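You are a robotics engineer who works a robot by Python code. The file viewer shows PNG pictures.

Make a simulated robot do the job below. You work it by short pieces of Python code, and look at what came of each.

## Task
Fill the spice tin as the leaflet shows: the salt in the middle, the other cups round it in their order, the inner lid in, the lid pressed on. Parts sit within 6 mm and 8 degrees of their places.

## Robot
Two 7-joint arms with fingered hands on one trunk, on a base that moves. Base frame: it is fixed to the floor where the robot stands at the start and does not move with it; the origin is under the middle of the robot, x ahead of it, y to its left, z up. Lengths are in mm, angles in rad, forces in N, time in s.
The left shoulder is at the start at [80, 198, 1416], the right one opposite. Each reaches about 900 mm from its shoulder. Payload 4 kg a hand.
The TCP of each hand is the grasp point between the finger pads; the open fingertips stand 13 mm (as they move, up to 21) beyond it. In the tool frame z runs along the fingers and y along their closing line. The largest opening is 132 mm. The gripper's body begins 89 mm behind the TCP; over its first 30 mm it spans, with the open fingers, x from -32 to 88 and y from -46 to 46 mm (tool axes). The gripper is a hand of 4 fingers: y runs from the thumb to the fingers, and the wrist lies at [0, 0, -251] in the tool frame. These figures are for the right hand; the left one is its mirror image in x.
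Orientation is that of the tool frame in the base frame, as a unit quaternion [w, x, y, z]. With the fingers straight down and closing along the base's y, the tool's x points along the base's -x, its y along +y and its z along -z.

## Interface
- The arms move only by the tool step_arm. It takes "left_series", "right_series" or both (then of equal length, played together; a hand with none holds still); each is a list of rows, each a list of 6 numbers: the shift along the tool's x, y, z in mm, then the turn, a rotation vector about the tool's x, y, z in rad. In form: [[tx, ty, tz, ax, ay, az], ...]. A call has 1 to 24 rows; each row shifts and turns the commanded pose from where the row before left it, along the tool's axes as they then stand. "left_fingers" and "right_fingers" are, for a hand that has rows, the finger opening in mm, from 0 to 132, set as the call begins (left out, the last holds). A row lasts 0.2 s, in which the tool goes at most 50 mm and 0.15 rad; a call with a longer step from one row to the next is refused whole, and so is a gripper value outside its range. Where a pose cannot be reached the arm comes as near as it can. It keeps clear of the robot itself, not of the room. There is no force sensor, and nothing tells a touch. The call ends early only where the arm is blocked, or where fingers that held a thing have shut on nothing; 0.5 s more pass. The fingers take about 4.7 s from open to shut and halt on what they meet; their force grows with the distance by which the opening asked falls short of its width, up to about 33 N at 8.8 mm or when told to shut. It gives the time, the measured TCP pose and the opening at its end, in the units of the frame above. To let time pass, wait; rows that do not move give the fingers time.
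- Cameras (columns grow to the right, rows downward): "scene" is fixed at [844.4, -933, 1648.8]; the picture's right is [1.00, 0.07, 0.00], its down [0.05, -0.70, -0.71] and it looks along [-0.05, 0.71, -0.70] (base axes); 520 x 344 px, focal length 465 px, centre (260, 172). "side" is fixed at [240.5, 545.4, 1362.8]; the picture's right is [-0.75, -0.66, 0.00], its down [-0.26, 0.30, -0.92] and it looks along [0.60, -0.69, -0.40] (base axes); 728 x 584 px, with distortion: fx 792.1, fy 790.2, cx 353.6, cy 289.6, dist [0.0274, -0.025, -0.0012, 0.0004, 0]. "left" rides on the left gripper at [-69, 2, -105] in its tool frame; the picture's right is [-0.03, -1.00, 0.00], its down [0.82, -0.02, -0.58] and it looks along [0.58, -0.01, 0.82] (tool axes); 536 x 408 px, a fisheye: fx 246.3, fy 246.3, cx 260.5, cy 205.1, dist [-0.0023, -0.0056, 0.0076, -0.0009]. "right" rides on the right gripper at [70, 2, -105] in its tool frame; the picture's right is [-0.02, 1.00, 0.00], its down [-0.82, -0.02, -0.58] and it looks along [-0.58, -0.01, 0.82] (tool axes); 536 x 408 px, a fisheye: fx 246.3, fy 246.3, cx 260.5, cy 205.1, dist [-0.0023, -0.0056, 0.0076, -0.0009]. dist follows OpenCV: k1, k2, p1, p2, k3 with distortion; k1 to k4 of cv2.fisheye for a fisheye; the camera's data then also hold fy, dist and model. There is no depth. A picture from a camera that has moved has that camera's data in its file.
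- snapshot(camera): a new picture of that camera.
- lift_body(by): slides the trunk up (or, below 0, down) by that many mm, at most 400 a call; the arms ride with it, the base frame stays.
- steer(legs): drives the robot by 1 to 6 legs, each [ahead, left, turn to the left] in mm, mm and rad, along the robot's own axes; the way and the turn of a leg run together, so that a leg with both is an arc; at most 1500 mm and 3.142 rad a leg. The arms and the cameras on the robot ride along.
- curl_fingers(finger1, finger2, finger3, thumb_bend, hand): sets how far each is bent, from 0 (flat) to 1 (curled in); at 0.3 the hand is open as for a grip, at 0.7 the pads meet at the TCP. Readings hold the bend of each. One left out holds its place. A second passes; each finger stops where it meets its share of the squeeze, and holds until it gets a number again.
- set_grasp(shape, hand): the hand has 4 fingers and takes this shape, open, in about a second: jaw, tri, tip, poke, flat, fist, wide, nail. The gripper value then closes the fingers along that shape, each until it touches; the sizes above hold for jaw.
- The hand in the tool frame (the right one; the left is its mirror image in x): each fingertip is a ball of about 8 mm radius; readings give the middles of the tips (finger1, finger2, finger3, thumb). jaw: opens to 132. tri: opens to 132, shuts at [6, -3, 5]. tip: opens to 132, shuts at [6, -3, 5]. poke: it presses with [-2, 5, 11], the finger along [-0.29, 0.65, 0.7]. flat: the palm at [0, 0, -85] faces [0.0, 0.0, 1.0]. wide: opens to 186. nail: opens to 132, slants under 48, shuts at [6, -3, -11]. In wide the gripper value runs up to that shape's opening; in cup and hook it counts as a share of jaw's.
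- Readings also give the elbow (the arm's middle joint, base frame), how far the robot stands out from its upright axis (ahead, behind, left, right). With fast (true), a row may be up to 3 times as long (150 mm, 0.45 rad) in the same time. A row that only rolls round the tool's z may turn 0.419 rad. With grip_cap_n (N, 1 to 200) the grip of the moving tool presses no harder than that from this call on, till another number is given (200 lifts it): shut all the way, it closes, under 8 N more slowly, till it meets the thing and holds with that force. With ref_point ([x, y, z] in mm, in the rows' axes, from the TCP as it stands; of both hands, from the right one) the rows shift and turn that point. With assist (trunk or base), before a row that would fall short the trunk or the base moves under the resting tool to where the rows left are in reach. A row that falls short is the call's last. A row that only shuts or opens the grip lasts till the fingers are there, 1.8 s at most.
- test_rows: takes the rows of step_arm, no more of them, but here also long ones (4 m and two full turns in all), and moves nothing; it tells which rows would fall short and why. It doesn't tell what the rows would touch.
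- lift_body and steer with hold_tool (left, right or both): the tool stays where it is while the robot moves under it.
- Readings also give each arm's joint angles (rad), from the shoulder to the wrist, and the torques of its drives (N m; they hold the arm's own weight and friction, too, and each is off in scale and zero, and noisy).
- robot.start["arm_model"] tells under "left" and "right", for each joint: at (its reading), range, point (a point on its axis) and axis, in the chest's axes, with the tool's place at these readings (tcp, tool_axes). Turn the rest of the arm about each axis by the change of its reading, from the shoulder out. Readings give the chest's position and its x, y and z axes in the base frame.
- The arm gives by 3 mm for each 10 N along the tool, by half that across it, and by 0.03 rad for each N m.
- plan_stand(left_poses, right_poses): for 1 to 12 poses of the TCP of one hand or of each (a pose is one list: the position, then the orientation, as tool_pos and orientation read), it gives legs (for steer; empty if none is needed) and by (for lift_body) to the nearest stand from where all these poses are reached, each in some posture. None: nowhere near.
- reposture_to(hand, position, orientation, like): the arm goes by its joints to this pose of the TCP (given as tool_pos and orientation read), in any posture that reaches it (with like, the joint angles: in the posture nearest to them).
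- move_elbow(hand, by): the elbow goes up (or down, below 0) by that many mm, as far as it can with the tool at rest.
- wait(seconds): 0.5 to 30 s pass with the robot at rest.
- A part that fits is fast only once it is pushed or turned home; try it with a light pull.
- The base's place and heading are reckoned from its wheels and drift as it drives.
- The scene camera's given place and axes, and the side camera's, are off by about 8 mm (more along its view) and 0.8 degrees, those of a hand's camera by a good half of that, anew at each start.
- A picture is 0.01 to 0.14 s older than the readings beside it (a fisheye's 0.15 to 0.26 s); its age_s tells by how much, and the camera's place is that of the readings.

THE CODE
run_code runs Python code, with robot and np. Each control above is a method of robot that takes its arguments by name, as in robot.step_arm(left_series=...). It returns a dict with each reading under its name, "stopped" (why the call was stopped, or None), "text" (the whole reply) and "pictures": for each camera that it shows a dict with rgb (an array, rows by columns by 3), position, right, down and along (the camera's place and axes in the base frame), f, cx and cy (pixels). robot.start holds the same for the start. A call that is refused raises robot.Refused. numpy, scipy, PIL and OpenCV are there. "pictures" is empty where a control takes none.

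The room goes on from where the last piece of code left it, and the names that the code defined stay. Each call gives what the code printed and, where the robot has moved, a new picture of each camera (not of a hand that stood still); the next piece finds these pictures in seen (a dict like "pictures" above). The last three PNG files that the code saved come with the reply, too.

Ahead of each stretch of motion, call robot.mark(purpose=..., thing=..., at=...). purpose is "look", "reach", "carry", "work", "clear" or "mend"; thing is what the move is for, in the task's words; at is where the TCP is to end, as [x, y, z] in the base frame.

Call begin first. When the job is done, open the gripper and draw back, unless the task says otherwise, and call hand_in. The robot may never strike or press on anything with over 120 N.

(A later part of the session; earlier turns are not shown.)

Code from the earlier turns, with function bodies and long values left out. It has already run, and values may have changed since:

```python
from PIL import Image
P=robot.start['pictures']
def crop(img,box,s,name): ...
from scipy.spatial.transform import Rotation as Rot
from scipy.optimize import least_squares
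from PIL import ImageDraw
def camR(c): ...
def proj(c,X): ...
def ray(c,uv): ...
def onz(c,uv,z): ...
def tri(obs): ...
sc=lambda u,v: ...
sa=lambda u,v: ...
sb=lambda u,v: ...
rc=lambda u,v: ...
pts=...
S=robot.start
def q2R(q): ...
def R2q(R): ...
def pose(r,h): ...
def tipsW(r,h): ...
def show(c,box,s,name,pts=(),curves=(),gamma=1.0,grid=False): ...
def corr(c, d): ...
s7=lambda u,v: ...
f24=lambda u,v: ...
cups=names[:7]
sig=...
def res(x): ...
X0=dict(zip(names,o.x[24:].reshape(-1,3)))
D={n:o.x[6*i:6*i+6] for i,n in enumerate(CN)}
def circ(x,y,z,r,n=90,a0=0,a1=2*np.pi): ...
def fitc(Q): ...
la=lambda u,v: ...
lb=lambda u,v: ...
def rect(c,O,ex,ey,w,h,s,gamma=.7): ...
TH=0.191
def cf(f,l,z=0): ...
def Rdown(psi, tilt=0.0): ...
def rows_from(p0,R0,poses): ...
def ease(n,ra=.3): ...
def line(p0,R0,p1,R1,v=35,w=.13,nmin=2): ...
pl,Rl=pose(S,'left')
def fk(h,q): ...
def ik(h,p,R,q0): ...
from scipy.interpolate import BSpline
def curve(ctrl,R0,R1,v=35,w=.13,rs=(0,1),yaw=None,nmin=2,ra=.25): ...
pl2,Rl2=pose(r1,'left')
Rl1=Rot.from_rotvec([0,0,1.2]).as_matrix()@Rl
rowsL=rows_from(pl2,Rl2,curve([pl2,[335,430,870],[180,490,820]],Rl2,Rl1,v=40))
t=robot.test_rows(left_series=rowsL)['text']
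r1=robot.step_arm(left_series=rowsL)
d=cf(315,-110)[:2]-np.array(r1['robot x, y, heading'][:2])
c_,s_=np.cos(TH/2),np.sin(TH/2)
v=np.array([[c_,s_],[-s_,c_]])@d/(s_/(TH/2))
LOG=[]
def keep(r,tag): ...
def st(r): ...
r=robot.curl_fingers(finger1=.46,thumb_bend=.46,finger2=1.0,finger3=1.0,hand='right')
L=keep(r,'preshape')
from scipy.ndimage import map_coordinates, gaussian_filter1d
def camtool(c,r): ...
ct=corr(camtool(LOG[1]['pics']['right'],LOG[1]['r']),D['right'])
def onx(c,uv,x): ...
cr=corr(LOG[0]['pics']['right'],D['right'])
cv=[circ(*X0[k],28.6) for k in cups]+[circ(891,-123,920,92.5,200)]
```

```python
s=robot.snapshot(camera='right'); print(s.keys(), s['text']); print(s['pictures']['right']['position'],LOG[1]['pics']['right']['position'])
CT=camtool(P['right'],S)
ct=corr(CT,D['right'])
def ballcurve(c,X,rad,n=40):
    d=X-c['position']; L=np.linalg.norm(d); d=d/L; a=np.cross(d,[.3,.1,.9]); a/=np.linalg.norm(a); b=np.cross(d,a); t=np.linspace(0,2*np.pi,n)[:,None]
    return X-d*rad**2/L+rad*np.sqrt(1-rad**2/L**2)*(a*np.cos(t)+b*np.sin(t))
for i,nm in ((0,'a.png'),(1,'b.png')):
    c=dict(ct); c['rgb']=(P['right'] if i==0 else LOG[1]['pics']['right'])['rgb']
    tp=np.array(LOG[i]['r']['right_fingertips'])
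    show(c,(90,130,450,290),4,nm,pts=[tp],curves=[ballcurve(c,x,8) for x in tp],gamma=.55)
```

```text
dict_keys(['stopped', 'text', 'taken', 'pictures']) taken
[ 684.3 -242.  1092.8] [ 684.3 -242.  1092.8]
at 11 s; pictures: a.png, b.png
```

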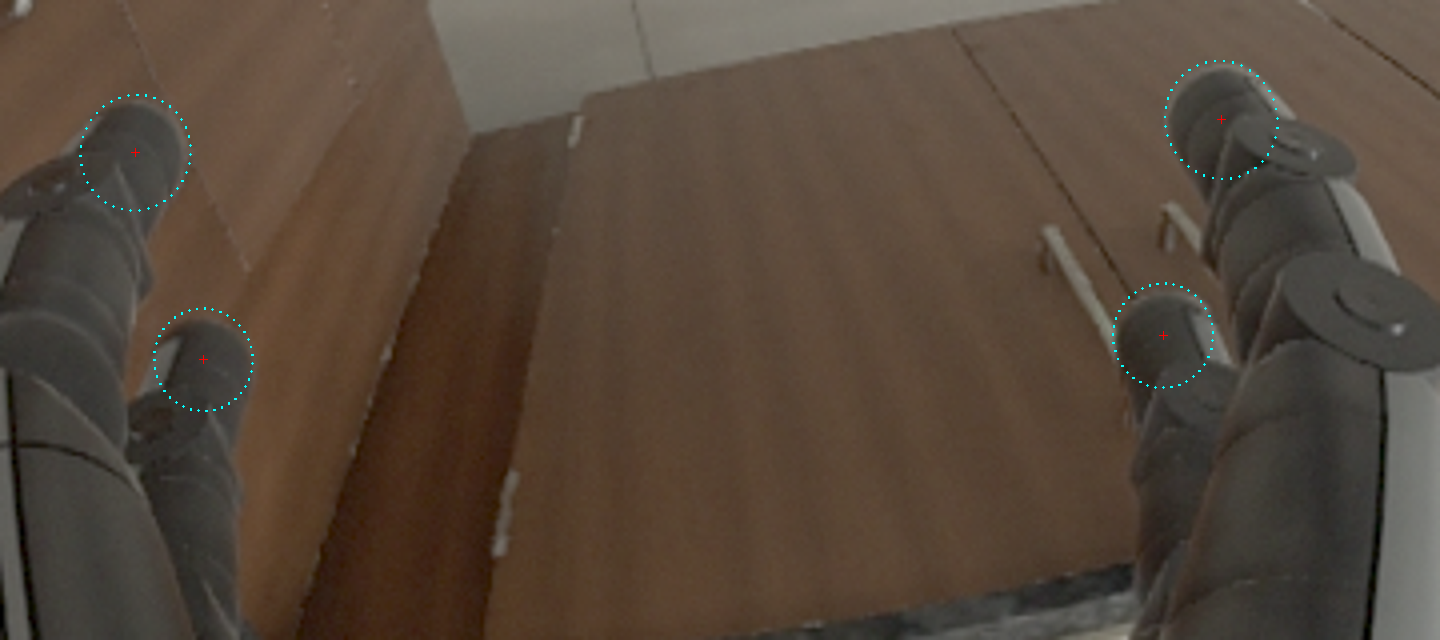

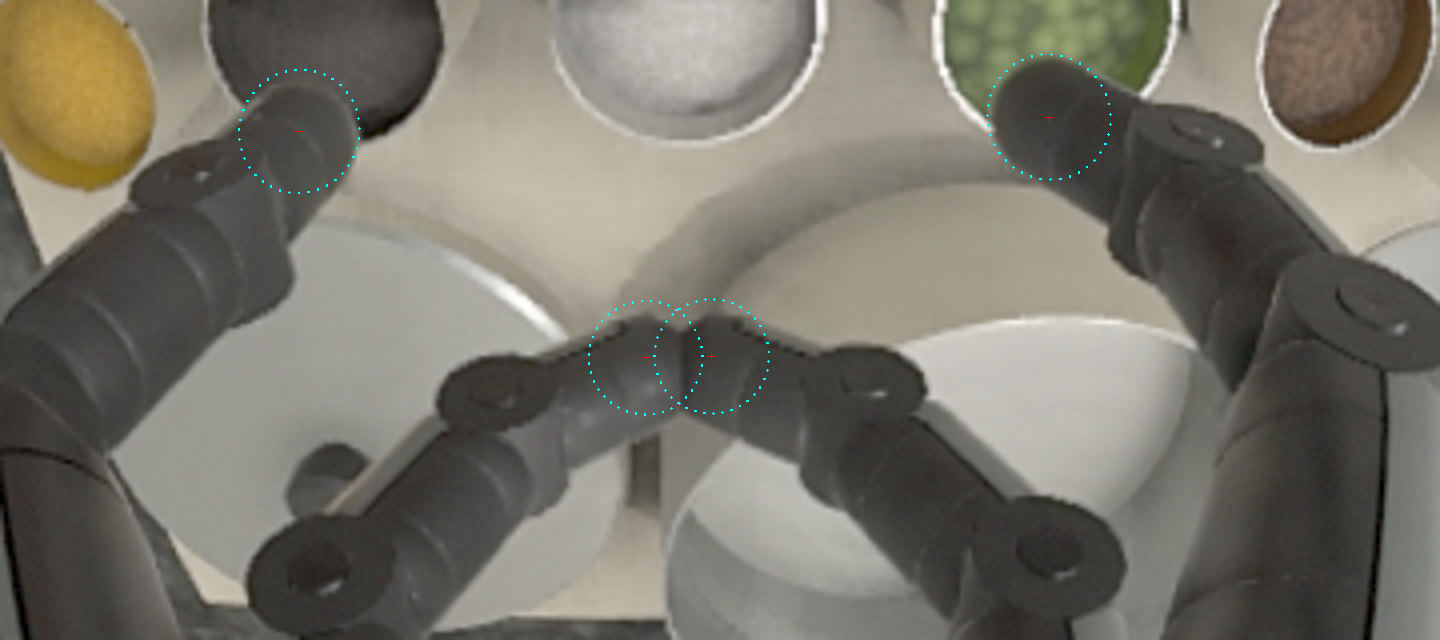

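```python
def edges(c,Cc,mode='ridge',w=3.,n=72,thr=4,a0=0,a1=2*np.pi,mask=None):
    x,y,z,rad=Cc; a=np.linspace(a0,a1,n,endpoint=False)
    f=lambda a:proj(c,np.c_[x+rad*np.cos(a),y+rad*np.sin(a),np.full(len(a),z)])
    u=f(a); t=f(a+.01)-f(a-.01); t/=np.linalg.norm(t,axis=1)[:,None]; nn=np.c_[t[:,1],-t[:,0]]
    cen=proj(c,[x,y,z])[0]; nn*=np.sign(((u-cen)*nn).sum(1))[:,None]
    img=np.asarray(c['rgb']).astype(float); g=img.min(2)*.5+img.mean(2)*.5
    s=np.arange(-w-2,w+2.01,.125); prof=0
    for k in(-1,0,1):
        q=u[:,None,:]+s[None,:,None]*nn[:,None,:]+k*t[:,None,:]-.5
        prof=prof+map_coordinates(g,[q[...,1],q[...,0]],order=3,mode='nearest')/3
    prof=gaussian_filter1d(prof,3,axis=1)
    if mode=='ridge':
        l,h=np.roll(prof,12,1),np.roll(prof,-12,1); sco=prof-.5*(l+h); ok=np.minimum(prof-l,prof-h)
        sco=.5*sco+.5*ok
    else:
        sco=np.roll(prof,-6,1)-np.roll(prof,6,1); sco={'up':sco,'down':-sco,'any':abs(sco)}[mode]; ok=sco
    sco=np.where(abs(s)<=w,sco,-99); j=sco.argmax(1); i=np.arange(n)
    good=(ok[i,j]>thr)&(abs(s[j])<w-.1)
    uv=u+s[j][:,None]*nn
    good&=(uv[:,0]>3)&(uv[:,1]>3)&(uv[:,0]<img.shape[1]-3)&(uv[:,1]<img.shape[0]-3)
    if mask is not None: good&=mask(uv)
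    return a[good],uv[good],nn[good]
def cres(c,Cc,E):
    a,uv,nn=E; x,y,z,rad=Cc
    return ((proj(c,np.c_[x+rad*np.cos(a),y+rad*np.sin(a),np.full(len(a),z)])-uv)*nn).sum(1)
def track(c,Cc,mode='ridge',w=6,n=72,thr=4,free=(0,1),**kw):
    Cc=np.array(Cc,float); free=list(free); rng=np.random.default_rng(0)
    for ww in (w,2.5,1.5):
        E=edges(c,Cc,mode,ww,n,thr,**kw)
        if len(E[0])<8: return None,None
        r0=cres(c,Cc,E); fr=free if ww<w else [0,1]
        J=np.array([cres(c,Cc+np.eye(4)[k],E)-r0 for k in fr]).T
        best=None
        for _ in range(150):
            i=rng.choice(len(r0),len(fr)+1,replace=False); d=np.linalg.lstsq(J[i],-r0[i],rcond=None)[0]
            e=np.minimum(abs(r0+J@d),.9); 
            if best is None or (e**2).sum()<best[0]: best=((e**2).sum(),e<.9)
        m=best[1]; Cc[fr]+=np.linalg.lstsq(J[m],-r0[m],rcond=None)[0]
    m=abs(cres(c,Cc,E))<.9
    return Cc,tuple(e[m] for e in E)
W={'zc':895.4,'rc':28.5,'zt':920.,'rt':92.5,'zb':852.7,'tin_x':891.,'tin_y':-119.}
for k in cups: W[k+'_x'],W[k+'_y']=X0[k][0],X0[k][1]+4
for k in ('c1','c2','c3','c4'): W[k+'_x'],W[k+'_y']=X0[k][0],X0[k][1]+4
def CC(k,W=W): return np.array([W[k+'_x'],W[k+'_y']]+([W['zt'],W['rt']] if k.startswith('tin') else [W['zc'],W['rc']]))
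VIEW={'scene':('scene',P['scene']),'side':('side',P['side']),'h0':('right',LOG[0]['pics']['right']),'h1':('right',LOG[1]['pics']['right'])}
VN={}
def cam(v,D=D,VN=VN):
    k,c=VIEW[v]; c=corr(c,D[k]); return corr(c,VN[v]) if v in VN else c
OBS={}
def observe(v,ks,w=6):
    for k in ks:
        Cc,E=track(cam(v),CC(k),w=w,n=180 if k.startswith('tin') else 72,free=(0,1,3))
        if Cc is None: print(v,k,'none'); continue
        print(v,k,(Cc-CC(k)).round(1),len(E[0]))
        if len(E[0])>=20 and abs(Cc[3]-CC(k)[3])<2.5: OBS[v,k]=E
for v in VIEW: observe(v,cups+['tin'],w=4 if v in('scene','side') else 6)
def showobs(v,box,s,name):
    c=cam(v); im=Image.fromarray(c['rgb'].astype(np.uint8)).crop(box); im=im.resize((int(im.width*s),int(im.height*s)),Image.BICUBIC); d=ImageDraw.Draw(im)
    for (vv,k),E in OBS.items():
        if vv==v:
            for x,y in (E[1]-box[:2])*s: d.ellipse([x-1,y-1,x+1,y+1],fill='blue')
    im.save(name)
showobs('h0',(60,70,536,330),3,'a.png'); showobs('side',(240,280,540,520),4,'b.png'); showobs('scene',(200,80,400,300),4,'c.png')
```

```text
scene tan [-0.  -3.7  0.   0.1] 71
scene red [ 0.5 -4.   0.   0.4] 68
scene brown [ 0.3 -4.5  0.   0.2] 72
scene green [ 0.4 -4.5  0.   0.1] 69
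scene salt [ 0.  -4.2  0.  -0. ] 66
scene black [-0.3 -3.7  0.   0.3] 69
scene yellow [ 0.1 -3.8  0.   0. ] 64
scene tin [-0.4 -2.5  0.   0.4] 172
side tan [ 1.3 -4.6  0.   0.2] 33
side red [ 1.4 -4.3  0.   1.2] 29
side brown [ 0.7 -4.7  0.   0.3] 57
side green [ 0.6 -4.6  0.   0.2] 55
side salt [ 2.2 -7.6  0.   0.8] 17
side black [-0.1 -3.8  0.   0.5] 59
side yellow [ 0.3 -4.2  0.  -1. ] 64
side tin [-2.4 -1.7  0.  -0.3] 103
h0 tan [ 1.  -1.4  0.  -0.2] 67
h0 red [ 0.9 -0.6  0.   0.4] 64
h0 brown [ 0.9 -0.9  0.   0.2] 60
h0 green [ 0.3 -0.5  0.   0.1] 72
h0 salt [-0.   0.1  0.   0.1] 62
h0 black [-0.4  1.   0.   0.3] 62
h0 yellow [-0.4  1.3  0.   0.1] 41
h0 tin [-0.8  0.6  0.  -0.3] 85
h1 tan [-0.2 -3.6  0.  -0.2] 67
h1 red [-0.3 -2.5  0.   0.4] 65
h1 brown [-0.3 -2.7  0.   0.1] 72
h1 green [-0.7 -2.2  0.   0.1] 57
h1 salt [-0.9 -1.7  0.   0.1] 66
h1 black [-1.4 -1.   0.   0.3] 49
h1 yellow [-1.  -0.7  0.   0.2] 45
h1 tin [-1.7 -0.9  0.  -0. ] 61
at 11 s; pictures: a.png, b.png, c.png
```

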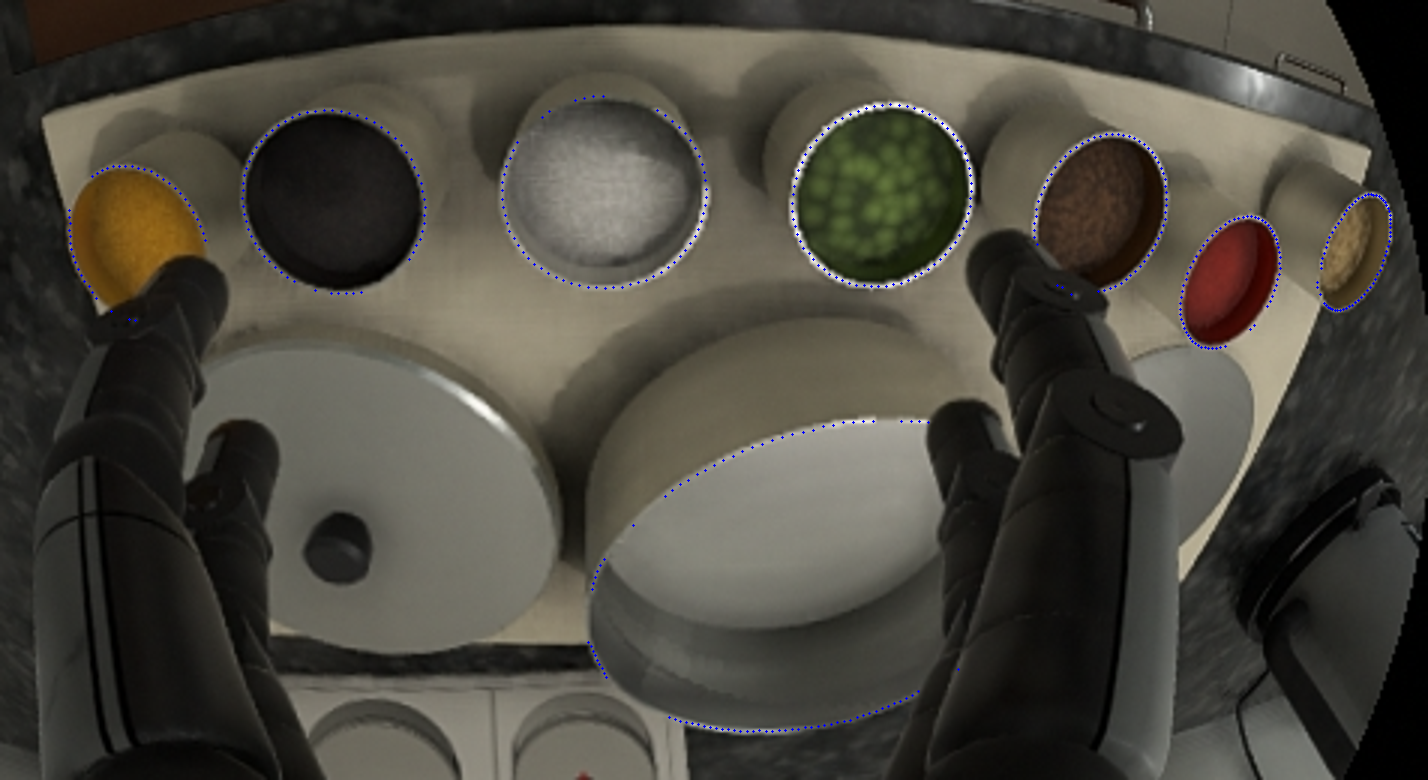

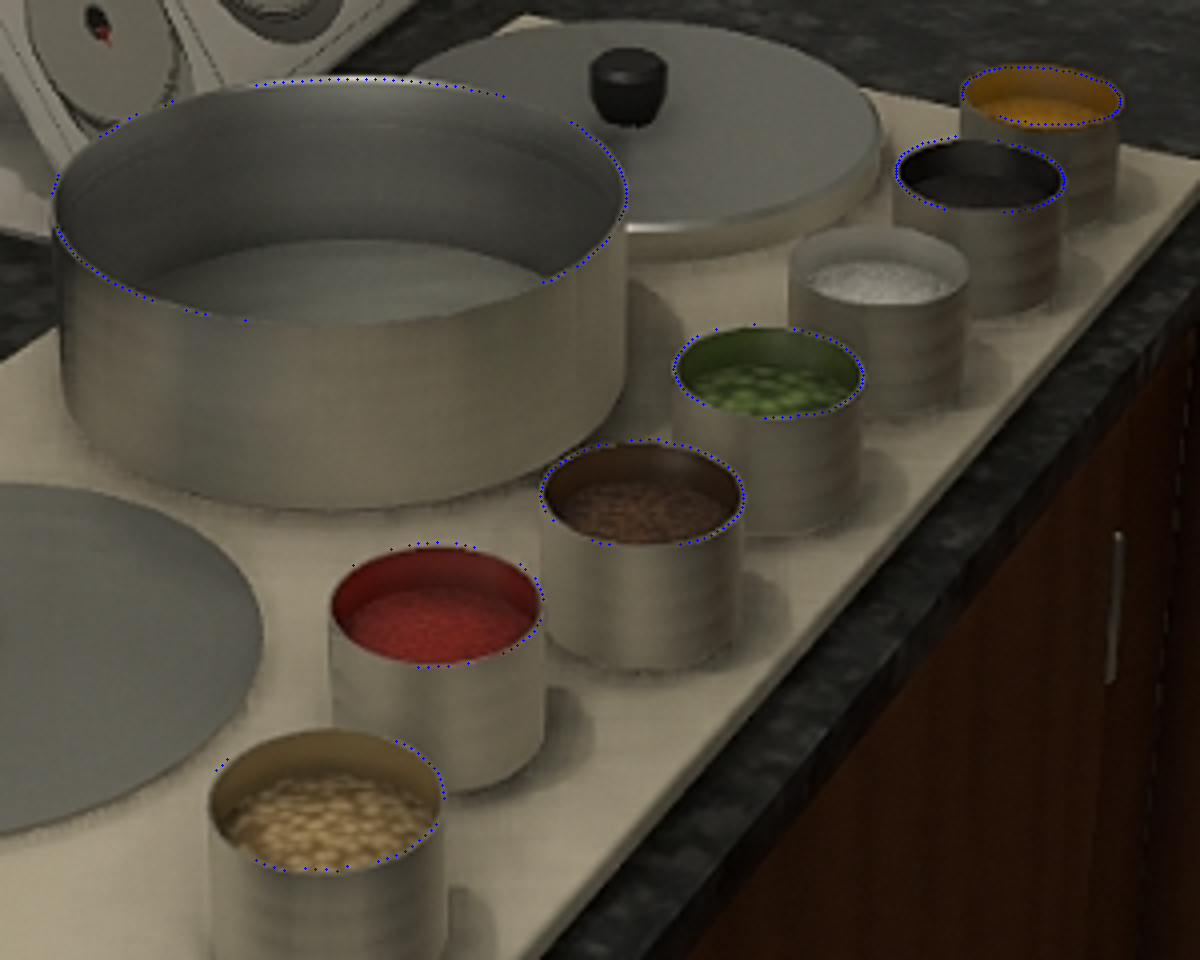

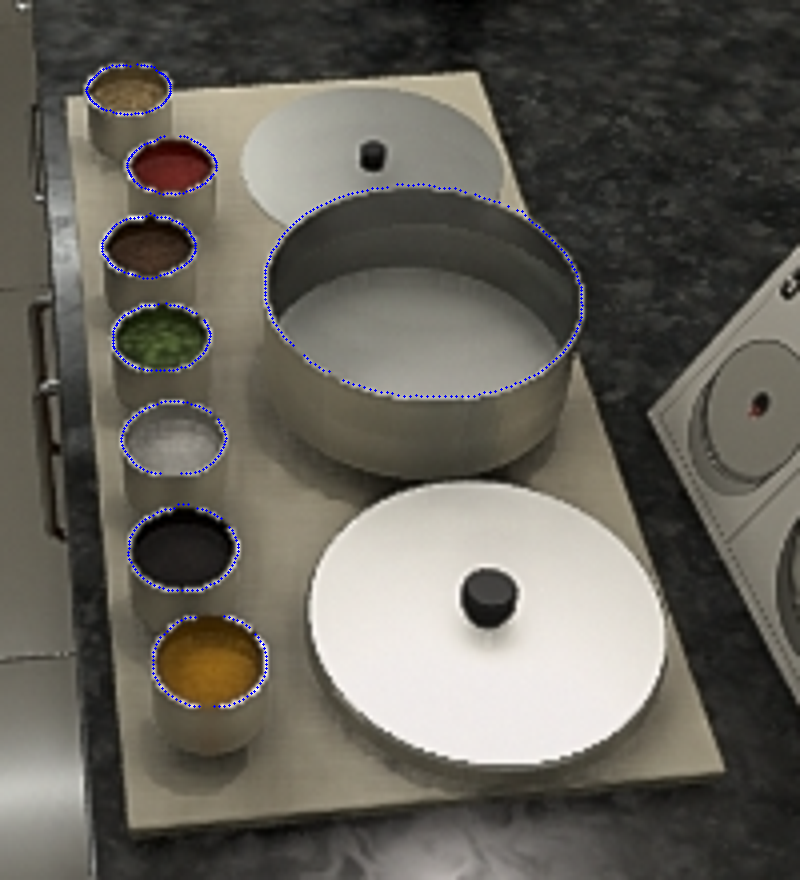

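```python
for k in ('tan','red','yellow'): OBS.pop(('side',k),None)
def toolpose(c):
    # tool pose belonging to a hand picture
    R=camR(c).T@camR(CT); u,_,vt=np.linalg.svd(R); R=u@vt
    return c['position']-R@np.array([69.7,2.4,-105.4]),R
p0,R0=toolpose(LOG[0]['pics']['right']); tn=np.array([[18,74,5],[-18,74,5],[-18,-74,5],[18,-74,5.]]); tw=p0+tn@R0.T
s7b=lambda u,v:np.array([390+u/7,200+v/7]); s9=lambda u,v:np.array([200+u/9,110+v/9]); h4=lambda u,v:np.array([90+u/4,130+v/4]); h3=lambda u,v:np.array([60+u/3,70+v/3])
KN=[('side',tw[0],s7b(425,758),1.2),('side',tw[1],s7b(227,714),1.2),('side',tw[2],s7b(572,440),1.2),('side',tw[3],s7b(753,472),1.2),('scene',tw[2],s9(514,696),.7),('scene',tw[3],s9(346,709),.7)]
TIP=[(tn[0],h4(1221,122)),(tn[1],h4(1163,342)),(tn[2],h4(205,367)),(tn[3],h4(131,154)),([18,48,5],h4(1050,118)),([18,-48,5],h4(299,138))]
PT=[(v,k,pts[k][i]) for k in('c1','c2','c3','c4') for i,v in enumerate(('scene','side'))]+[('h0','c3',h3(42,118)),('h0','c1',h3(1372,149))]
def ba(verbose=True):
    used=set(k for (v,k) in OBS)|set(k for v,k,u in PT)
    wk=[k for k in W if '_' not in k or k.rsplit('_',1)[0] in used]; hv=[v for v in VIEW if VIEW[v][0]=='right' and any(vv==v for vv,_ in OBS)]; cn=['scene','side','right']
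    def un(x):
        w=dict(zip(wk,x)); i=len(wk); d={n:x[i+6*j:i+6*j+6] for j,n in enumerate(cn)}; i+=18
        return w,d,{n:x[i+6*j:i+6*j+6] for j,n in enumerate(hv)}
    def f(x):
        w,d,vn=un(x); cs={v:cam(v,d,vn) for v in set(v for v,_ in OBS)}
        r=[d[n]/sig[n] for n in cn]+[vn[n]/[.8,.8,.6,.002,.002,.002] for n in hv]
        for (v,k),E in OBS.items(): r.append(cres(cs[v],CC(k,w),E)/.8)
        for v,X,u,s in KN: r.append((proj(cs[v],X)[0]-u)/s)
        ct=corr(CT,d['right'])
        for X,u in TIP: r.append((proj(ct,X)[0]-u)/1.5)
        for v,k,u in PT: r.append((proj(cs[v],[w[k+'_x'],w[k+'_y'],w['zb']])[0]-u)/.5)
        return np.concatenate(r)
    x0=np.concatenate([[W[k] for k in wk]]+[D[n] for n in cn]+[VN.get(n,np.zeros(6)) for n in hv])
    o=least_squares(f,x0,x_scale='jac',max_nfev=8); w,d,vn=un(o.x); W.update(w); D.update(d); VN.update(vn)
    sw,sd,_=un(np.sqrt(np.diag(np.linalg.inv(o.jac.T@o.jac))))
    if verbose:
        print('cost',o.cost,len(o.fun)); print({k:(round(float(W[k]),1),round(float(sw[k]),1)) for k in wk})
        for n in cn: print(n,D[n],sd[n])
        for n in hv: print(n,VN[n])
ba()
tx,ty=W['tin_x'],W['tin_y']
cv=[circ(tx,ty,W['zb']+1.5,91.5,120),circ(tx,ty,W['zb'],93,120),circ(tx,ty,900,92,120)]
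show(cam('h0'),(240,160,410,330),7,'a.png',curves=cv,gamma=.8); show(cam('side'),(240,285,410,420),7,'b.png',curves=cv,gamma=.7); show(cam('scene'),(255,115,355,210),10,'c.png',curves=cv,gamma=.7)
```

```text
cost 90.10026584417027 1994
{'zc': (896.6, 0.8), 'rc': (28.4, 0.1), 'zt': (920.6, 0.8), 'rt': (91.7, 0.5), 'zb': (854.1, 1.1), 'tin_x': (887.3, 1.0), 'tin_y': (-119.1, 0.9), 'tan_x': (690.6, 1.1), 'tan_y': (91.1, 1.8), 'red_x': (727.3, 0.9), 'red_y': (11.6, 1.4), 'brown_x': (721.6, 0.7), 'brown_y': (-68.5, 1.0), 'green_x': (737.2, 0.6), 'green_y': (-148.4, 0.7), 'salt_x': (752.7, 0.5), 'salt_y': (-228.3, 0.6), 'black_x': (765.3, 0.6), 'black_y': (-306.0, 0.7), 'yellow_x': (785.4, 0.7), 'yellow_y': (-376.4, 0.9), 'c1_x': (639.2, 1.4), 'c1_y': (135.3, 2.0), 'c2_x': (931.2, 2.0), 'c2_y': (191.2, 2.4), 'c3_x': (752.7, 0.9), 'c3_y': (-447.3, 1.4), 'c4_x': (1043.1, 1.9), 'c4_y': (-391.6, 1.6)}
scene [-6.051 -1.058  9.075 -0.003  0.003 -0.003] [2.546 1.957 4.87  0.002 0.003 0.003]
side [ 3.062 -1.396  7.73   0.012 -0.016  0.005] [2.894 1.591 5.028 0.002 0.003 0.002]
right [-0.501  0.18   1.776 -0.002  0.     0.007] [0.478 0.398 0.653 0.002 0.002 0.002]
h0 [-0.206 -0.713 -0.594  0.     0.     0.   ]
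h1 [1.237 0.223 0.364 0.    0.001 0.001]
at 11 s; pictures: a.png, b.png, c.png
```

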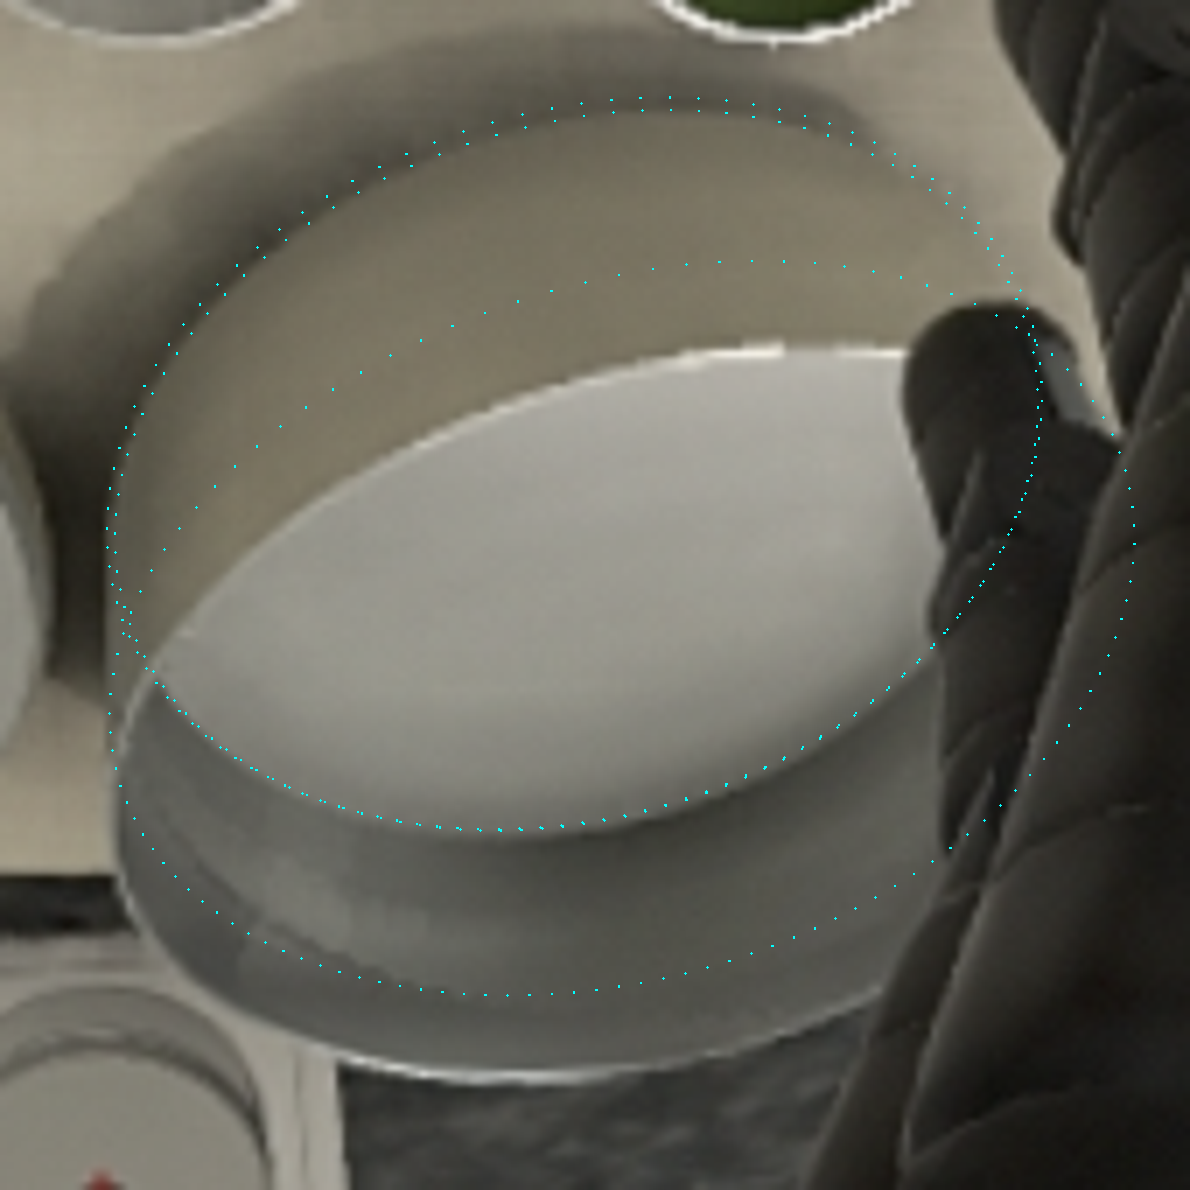

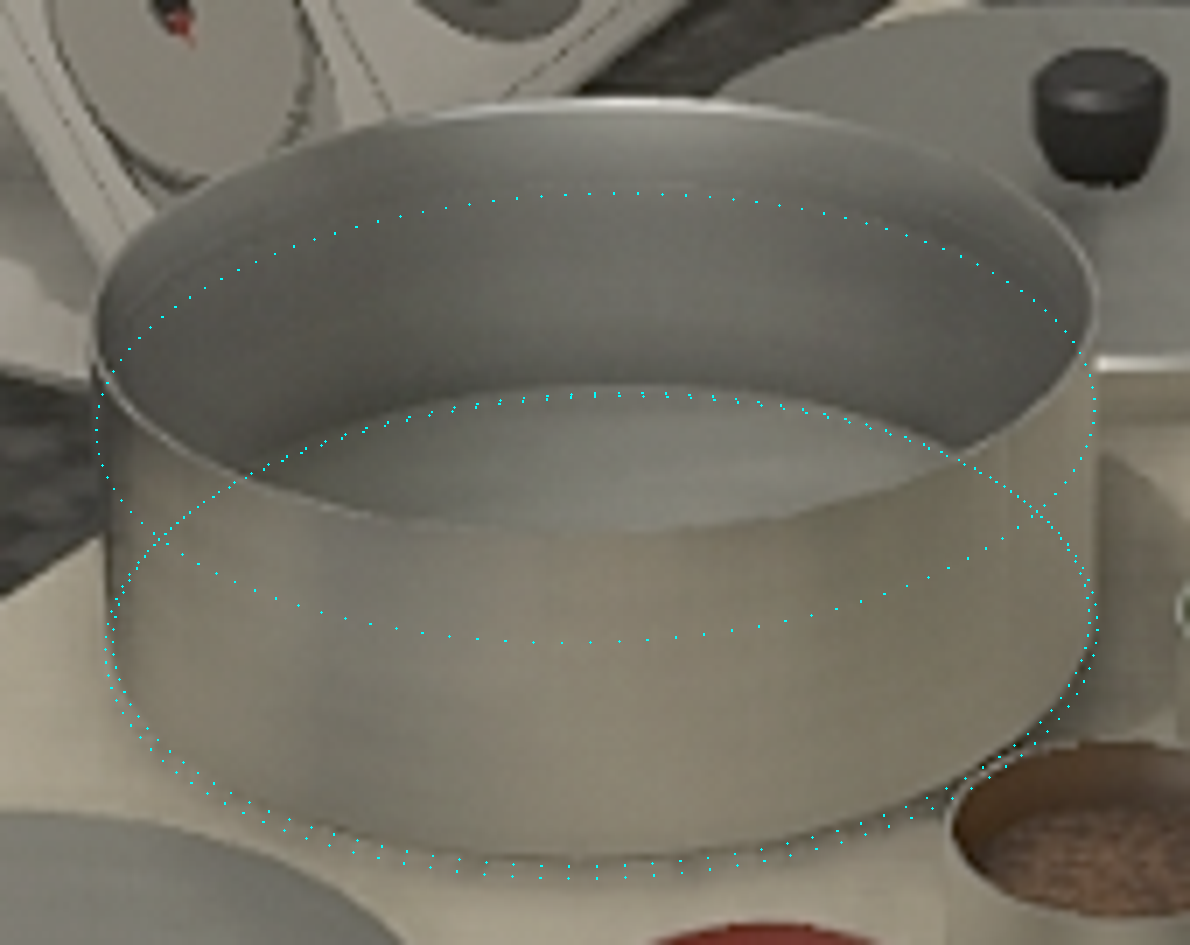

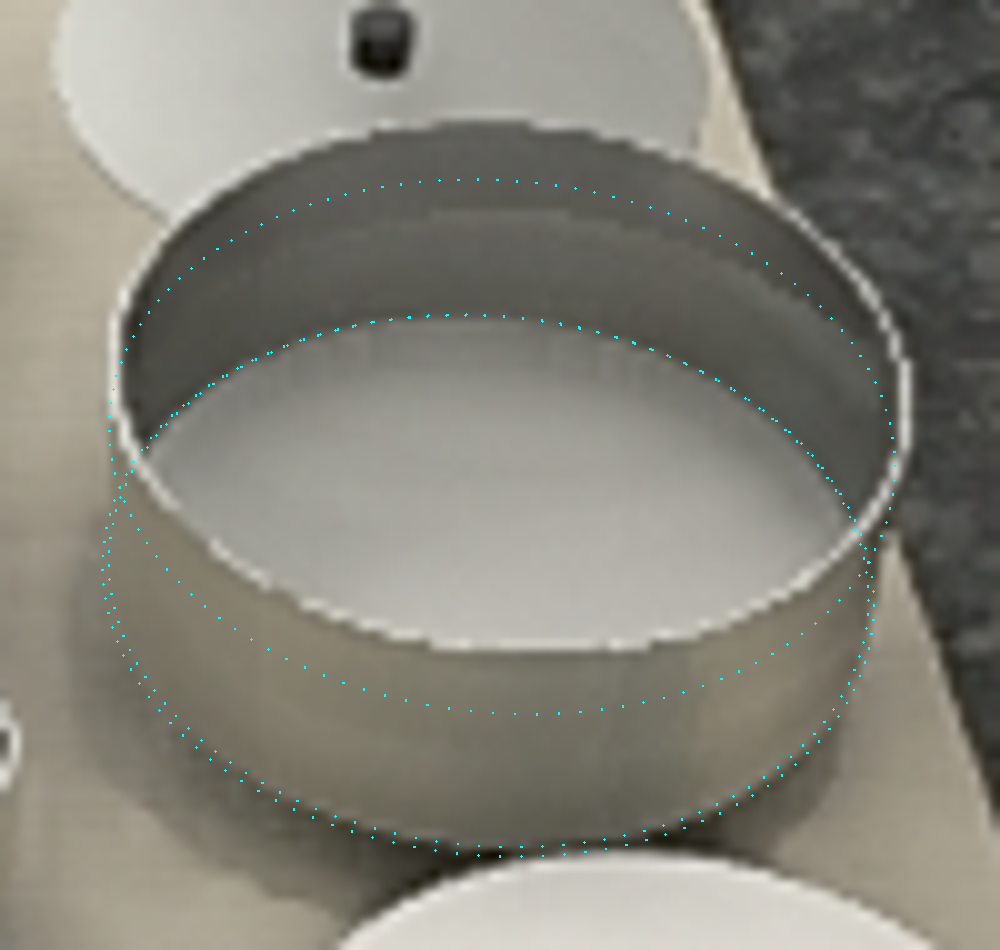

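```python
def finger_pts(x,y):
    s=np.sign(y); y=abs(y)
    if y>90: J=[(102,-13),(86.5,-33.5),(67,-59),(36,-100)]
    else:
        J=[(y,5),(np.interp(y,[4.6,48,74],[22,53,64.5]),np.interp(y,[4.6,48,74],[-15,-20.5,-20])),(np.interp(y,[4.6,48,74],[37,55,55]),np.interp(y,[4.6,48,74],[-44,-52,-52])),(36,-100)]
    rad=[(8,8.8),(10,10.5),(12,12)]; out=[]
    for (a,b),(r0,r1) in zip(zip(J[:-1],J[1:]),rad):
        for t in np.linspace(0,1,10): out.append([x,s*(a[0]+t*(b[0]-a[0])),a[1]+t*(b[1]-a[1]),r0+t*(r1-r0)])
    return np.array(out)
G=np.array([-18,0,5.])
def clear(pinch,R,yp,ys,cyl,tin):
    out={}
    for nm,Hp in (('pinch',np.vstack([finger_pts(-18,yp),finger_pts(-18,-yp)])),('spare',np.vstack([finger_pts(18,ys),finger_pts(18,-ys)]))):
        X=pinch+(Hp[:,:3]-G)@R.T; m=99
        for (x,y,z,rr) in cyl:
            m=min(m,(np.hypot(np.maximum(np.hypot(X[:,0]-x,X[:,1]-y)-rr,0),np.maximum(X[:,2]-z,0))-Hp[:,3]).min())
        out[nm+'-cup']=m
        out[nm+'-tin']=(np.hypot(np.maximum(abs(np.hypot(X[:,0]-tin[0],X[:,1]-tin[1])-tin[3])-.7,0),np.maximum(X[:,2]-tin[2],0))-Hp[:,3]).min()
    return out
print(Rdown(180,15))
dirv=lambda a:np.array([np.cos(np.radians(a)+TH),np.sin(np.radians(a)+TH),0])
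tin=CC('tin'); Tc=np.r_[tin[:2],0]
for tau in (0,5,10,15):
  for ys in (74,102):
    for off in (10,13,16,19):
        pin=Tc+60.3*dirv(180)+[0,0,899.5-6]
        cyl=[(*Tc[:2],899.5,28.9),(*(Tc+60.3*dirv(240))[:2],899.5,28.9)]
        o=clear(pin,Rdown(180-off,tau),39.5,ys,cyl,tin); print(tau,ys,off,{k:round(float(v),1) for k,v in o.items()})
order=['salt','brown','tan','black','green','red','yellow']
for i,k in enumerate(order):
    cyl=[(*CC(j)[:3],28.9) for j in order[i+1:]]
    print(k,[(a,int(min(clear(CC(k)[:3]-[0,0,6],Rdown(a,10),42,102,cyl,tin).values()))) for a in range(0,310,10)])
```

```text
[[-0.948 -0.19  -0.254]
 [-0.183  0.982 -0.049]
 [ 0.259  0.    -0.966]]
0 74 10 {'pinch-cup': 2.0, 'pinch-tin': -2.0, 'spare-cup': 41.4, 'spare-tin': 6.7}
0 74 13 {'pinch-cup': 4.2, 'pinch-tin': -3.7, 'spare-cup': 44.2, 'spare-tin': 4.7}
0 74 16 {'pinch-cup': 6.3, 'pinch-tin': -5.4, 'spare-cup': 46.9, 'spare-tin': 2.6}
0 74 19 {'pinch-cup': 8.5, 'pinch-tin': -7.0, 'spare-cup': 49.5, 'spare-tin': 0.5}
0 102 10 {'pinch-cup': 2.0, 'pinch-tin': -2.0, 'spare-cup': 54.8, 'spare-tin': 21.6}
0 102 13 {'pinch-cup': 4.2, 'pinch-tin': -3.7, 'spare-cup': 57.5, 'spare-tin': 19.5}
0 102 16 {'pinch-cup': 6.3, 'pinch-tin': -5.4, 'spare-cup': 60.1, 'spare-tin': 17.2}
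0 102 19 {'pinch-cup': 8.5, 'pinch-tin': -7.0, 'spare-cup': 62.8, 'spare-tin': 14.9}
5 74 10 {'pinch-cup': 1.4, 'pinch-tin': -0.3, 'spare-cup': 40.7, 'spare-tin': 5.1}
5 74 13 {'pinch-cup': 3.5, 'pinch-tin': -2.1, 'spare-cup': 43.4, 'spare-tin': 3.1}
5 74 16 {'pinch-cup': 5.7, 'pinch-tin': -3.8, 'spare-cup': 45.9, 'spare-tin': 1.1}
5 74 19 {'pinch-cup': 7.8, 'pinch-tin': -5.5, 'spare-cup': 48.4, 'spare-tin': -1.1}
5 102 10 {'pinch-cup': 1.4, 'pinch-tin': -0.3, 'spare-cup': 53.8, 'spare-tin': 20.5}
5 102 13 {'pinch-cup': 3.5, 'pinch-tin': -2.1, 'spare-cup': 56.4, 'spare-tin': 18.4}
5 102 16 {'pinch-cup': 5.7, 'pinch-tin': -3.8, 'spare-cup': 59.0, 'spare-tin': 16.2}
5 102 19 {'pinch-cup': 7.8, 'pinch-tin': -5.5, 'spare-cup': 61.6, 'spare-tin': 14.1}
10 74 10 {'pinch-cup': 0.6, 'pinch-tin': 1.4, 'spare-cup': 40.0, 'spare-tin': 3.5}
10 74 13 {'pinch-cup': 2.8, 'pinch-tin': -0.5, 'spare-cup': 42.4, 'spare-tin': 1.5}
10 74 16 {'pinch-cup': 5.0, 'pinch-tin': -2.3, 'spare-cup': 44.9, 'spare-tin': -0.5}
10 74 19 {'pinch-cup': 7.1, 'pinch-tin': -4.0, 'spare-cup': 47.4, 'spare-tin': -2.5}
10 102 10 {'pinch-cup': 0.6, 'pinch-tin': 1.4, 'spare-cup': 52.7, 'spare-tin': 19.5}
10 102 13 {'pinch-cup': 2.8, 'pinch-tin': -0.5, 'spare-cup': 55.2, 'spare-tin': 17.5}
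10 102 16 {'pinch-cup': 5.0, 'pinch-tin': -2.3, 'spare-cup': 57.7, 'spare-tin': 15.5}
10 102 19 {'pinch-cup': 7.1, 'pinch-tin': -4.0, 'spare-cup': 60.2, 'spare-tin': 13.6}
15 74 10 {'pinch-cup': -0.1, 'pinch-tin': 2.8, 'spare-cup': 39.0, 'spare-tin': 2.4}
15 74 13 {'pinch-cup': 2.1, 'pinch-tin': 0.9, 'spare-cup': 41.4, 'spare-tin': 0.6}
15 74 16 {'pinch-cup': 4.2, 'pinch-tin': -0.9, 'spare-cup': 43.8, 'spare-tin': -1.1}
15 74 19 {'pinch-cup': 6.3, 'pinch-tin': -2.7, 'spare-cup': 46.2, 'spare-tin': -2.5}
15 102 10 {'pinch-cup': -0.1, 'pinch-tin': 2.8, 'spare-cup': 51.6, 'spare-tin': 18.6}
15 102 13 {'pinch-cup': 2.1, 'pinch-tin': 0.9, 'spare-cup': 54.0, 'spare-tin': 16.8}
15 102 16 {'pinch-cup': 4.2, 'pinch-tin': -0.9, 'spare-cup': 56.4, 'spare-tin': 15.1}
15 102 19 {'pinch-cup': 6.3, 'pinch-tin': -2.7, 'spare-cup': 58.8, 'spare-tin': 13.5}
salt [(0, -2), (10, 0), (20, 3), (30, 8), (40, 15), (50, 23), (60, 14), (70, -2), (80, -3), (90, 4), (100, 6), (110, 4), (120, -2), (130, -4), (140, 12), (150, 6), (160, 1), (170, -1), (180, -2), (190, 0), (200, 4), (210, 9), (220, 16), (230, 23), (240, 31), (250, 36), (260, 30), (270, 24), (280, 6), (290, -8), (300, 0)]
brown [(0, 0), (10, 1), (20, -7), (30, 2), (40, 6), (50, 6), (60, 0), (70, -8), (80, 5), (90, 24), (100, 30), (110, 29), (120, 20), (130, 12), (140, 8), (150, 3), (160, 0), (170, 0), (180, 0), (190, 2), (200, 6), (210, 10), (220, 13), (230, -4), (240, -2), (250, 4), (260, 6), (270, 4), (280, -2), (290, -3), (300, 14)]
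tan [(0, 9), (10, 6), (20, 6), (30, 8), (40, 12), (50, 18), (60, 25), (70, 33), (80, 41), (90, 49), (100, 56), (110, 55), (120, 47), (130, 39), (140, 31), (150, 24), (160, 17), (170, 11), (180, 7), (190, 6), (200, 7), (210, 9), (220, 9), (230, 11), (240, 20), (250, 33), (260, 43), (270, 50), (280, 57), (290, 56), (300, 49)]
black [(0, -6), (10, -7), (20, -4), (30, 0), (40, 6), (50, 13), (60, 21), (70, 28), (80, 36), (90, 38), (100, 25), (110, 17), (120, 15), (130, 19), (140, 13), (150, 6), (160, 0), (170, -4), (180, -7), (190, -6), (200, -3), (210, 2), (220, 8), (230, 15), (240, 23), (250, 30), (260, 37), (270, 44), (280, 44), (290, 37), (300, 30)]
green [(0, 26), (10, 22), (20, 20), (30, 2), (40, -3), (50, 10), (60, 14), (70, 8), (80, 3), (90, 1), (100, 0), (110, -6), (120, 6), (130, 11), (140, 18), (150, 23), (160, 23), (170, 30), (180, 44), (190, 43), (200, 35), (210, 26), (220, 18), (230, 12), (240, 6), (250, -5), (260, 0), (270, 1), (280, 3), (290, 7), (300, 13)]
red [(0, 14), (10, 4), (20, 0), (30, 1), (40, 9), (50, 22), (60, 38), (70, 55), (80, 62), (90, 68), (100, 76), (110, 84), (120, 93), (130, 99), (140, 92), (150, 84), (160, 75), (170, 68), (180, 62), (190, 55), (200, 37), (210, 21), (220, 8), (230, 1), (240, 0), (250, 4), (260, 15), (270, 29), (280, 46), (290, 64), (300, 80)]
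yellow [(0, 75), (10, 84), (20, 98), (30, 99), (40, 99), (50, 99), (60, 99), (70, 99), (80, 99), (90, 99), (100, 91), (110, 79), (120, 71), (130, 69), (140, 72), (150, 79), (160, 91), (170, 99), (180, 99), (190, 99), (200, 99), (210, 99), (220, 99), (230, 99), (240, 99), (250, 99), (260, 99), (270, 99), (280, 99), (290, 99), (300, 99)]
at 11 s; pictures: none, as the robot has not moved
```

```python
TAU=15.
def tcp_for(pin,R): return np.asarray(pin,float)-R@G
CMD={'p':np.array([753.,-230.7,987.]),'R':Rot.from_matrix([pose(LOG[0]['r'],'right')[1],pose(LOG[1]['r'],'right')[1],toolpose(LOG[0]['pics']['right'])[1],toolpose(LOG[1]['pics']['right'])[1]]).mean().as_matrix()}
def test(poses): 
    return robot.test_rows(right_series=rows_from(CMD['p'],CMD['R'],poses))['text'].split('\n')[0]
def go(poses,check=True,**kw):
    rows=rows_from(CMD['p'],CMD['R'],poses)
    if check:
        t=test(poses); assert t.startswith('every'),t
    r=robot.step_arm(right_series=rows,**kw)
    if r['stopped'] is None: CMD['p'],CMD['R']=np.array(poses[-1][0]),poses[-1][1]
    else: CMD['p'],CMD['R']=pose(r,'right')
    p,R=pose(r,'right'); print(len(rows),'rows; meas-cmd',(p-CMD['p']).round(1),Rot.from_matrix(R@CMD['R'].T).as_rotvec()); st(r)
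    assert r['stopped'] is None,r['stopped']
    return r
def mark(pu,th,at): robot.mark(purpose=pu,thing=th,at=[round(float(a),1) for a in at])
Rs=Rdown(235,TAU); pin=CC('salt')[:3]-[0,0,6]; pg=tcp_for(pin,Rs)
print(clear(pin,Rs,45,102,[(*CC(j)[:3],28.9) for j in order[1:]],tin))
hov=pg+[0,0,28]
path=curve([CMD['p'],hov+[0,0,25],hov],CMD['R'],Rs,w=.14); print(test(path))
mark('reach','the salt cup',pg)
r=robot.set_grasp(shape='wide',hand='right'); st(r)
r=robot.curl_fingers(finger2=.48,finger3=.48,hand='right'); st(r)
tp=np.array(r['right_fingertips'])
assert abs(tp[1,1]-45)<4 and abs(tp[1,2]-5)<3 and tp[0,1]>90
r=go(path); L=keep(r,'hover salt')
```

```text
{'pinch-cup': np.float64(26.272778771002848), 'pinch-tin': np.float64(43.429590055583), 'spare-cup': np.float64(36.919218445668506), 'spare-tin': np.float64(78.16420495986333)}
every row is in reach
t 11.7 stop None tcp [ 753.  -230.7  987.4] z [ 0.002 -0.002 -1.   ] psi 180.3 w 151.7 [0.03, 0.03, 0.03, 0.32] [[17.6, 100.8, -12.6], [-17.9, 100.1, -8.7], [-18.3, -99.9, -9.3], [18.1, -96.5, -9.0]] [0.215, -0.651, 1.15, 1.503, 1.119, -2.665, -0.665] [331.1, -47.6, 1408.3]
t 13.0 stop None tcp [ 753.  -230.7  987.4] z [ 0.002 -0.002 -1.   ] psi 180.3 w 188.8 [0.02, 0.33, 0.33, 0.0] [[17.6, 102.3, -12.8], [-18.2, 68.4, 7.9], [-18.0, -67.9, 6.7], [17.7, -100.6, -13.8]] [0.215, -0.651, 1.15, 1.503, 1.119, -2.665, -0.665] [331.1, -47.6, 1408.3]
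Traceback (most recent call last):
  File "code18", line 26, in <module>
    assert abs(tp[1,1]-45)<4 and abs(tp[1,2]-5)<3 and tp[0,1]>90
           ^^^^^^^^^^^^^^^^^^^^^^^^^^^^^^^^^^^^^^^^^^^^^^^^^^^^^
AssertionError
at 13 s; pictures: scene, right, side
```

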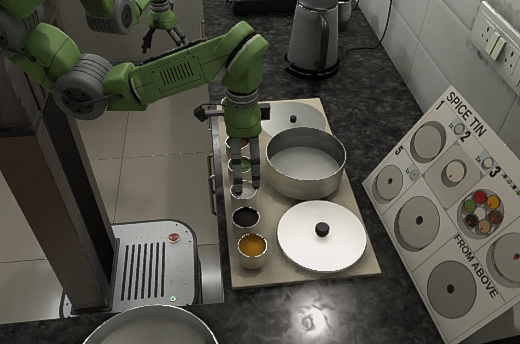

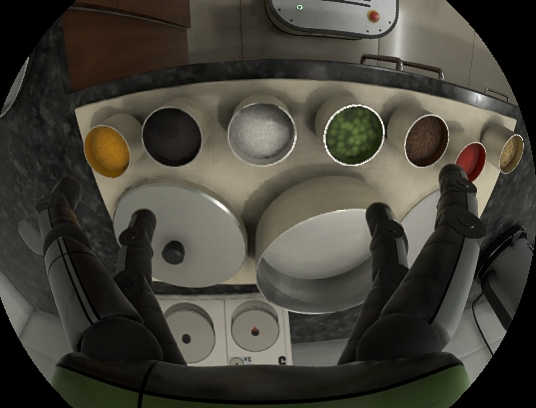

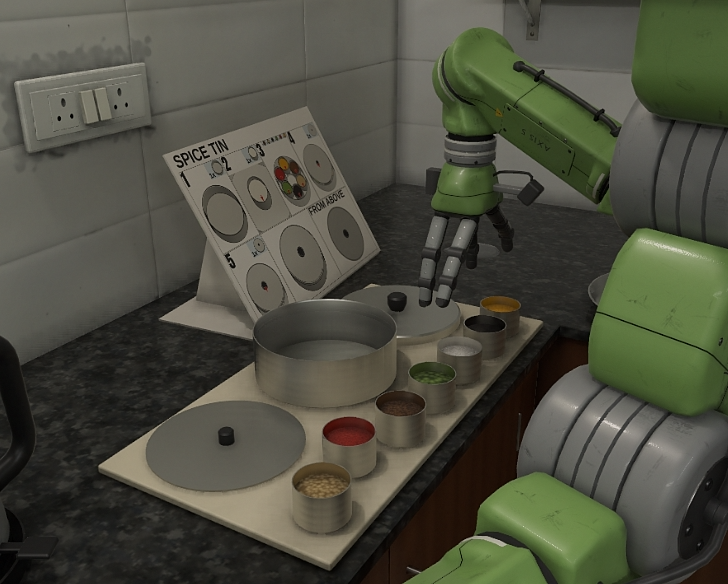

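```python
mark('reach','the salt cup',pg)
r=go(path); L=keep(r,'hover salt')
VIEW['h2']=('right',L['pics']['right']); observe('h2',cups+['tin'],w=6)
showobs('h2',(0,0,536,408),2.4,'a.png')
```

```text
9 rows; meas-cmd [-1.1 -0.  -1. ] [-0.004  0.003  0.003]
t 15.3 stop None tcp [ 745.1 -243.   927.1] z [-0.108 -0.241 -0.965] psi 235.2 w 188.9 [0.02, 0.48, 0.48, 0.0] [[17.6, 102.3, -12.8], [-17.7, 43.9, 5.2], [-17.6, -43.7, 6.3], [17.9, -102.5, -14.5]] [0.066, -0.52, 0.962, 1.384, 0.789, -2.562, -1.637] [333.0, -48.2, 1411.4]
h2 tan none
h2 red none
h2 brown [-3.6 -3.4  0.  -0.1] 28
h2 green [-2.9 -2.3  0.  -0.4] 72
h2 salt none
h2 black [-1.9  0.1  0.  -0.4] 65
h2 yellow [-1.6  1.   0.  -0.4] 53
h2 tin [-5.6 -1.2  0.  -1.3] 42
at 15 s; pictures: scene, right, side, a.png
```

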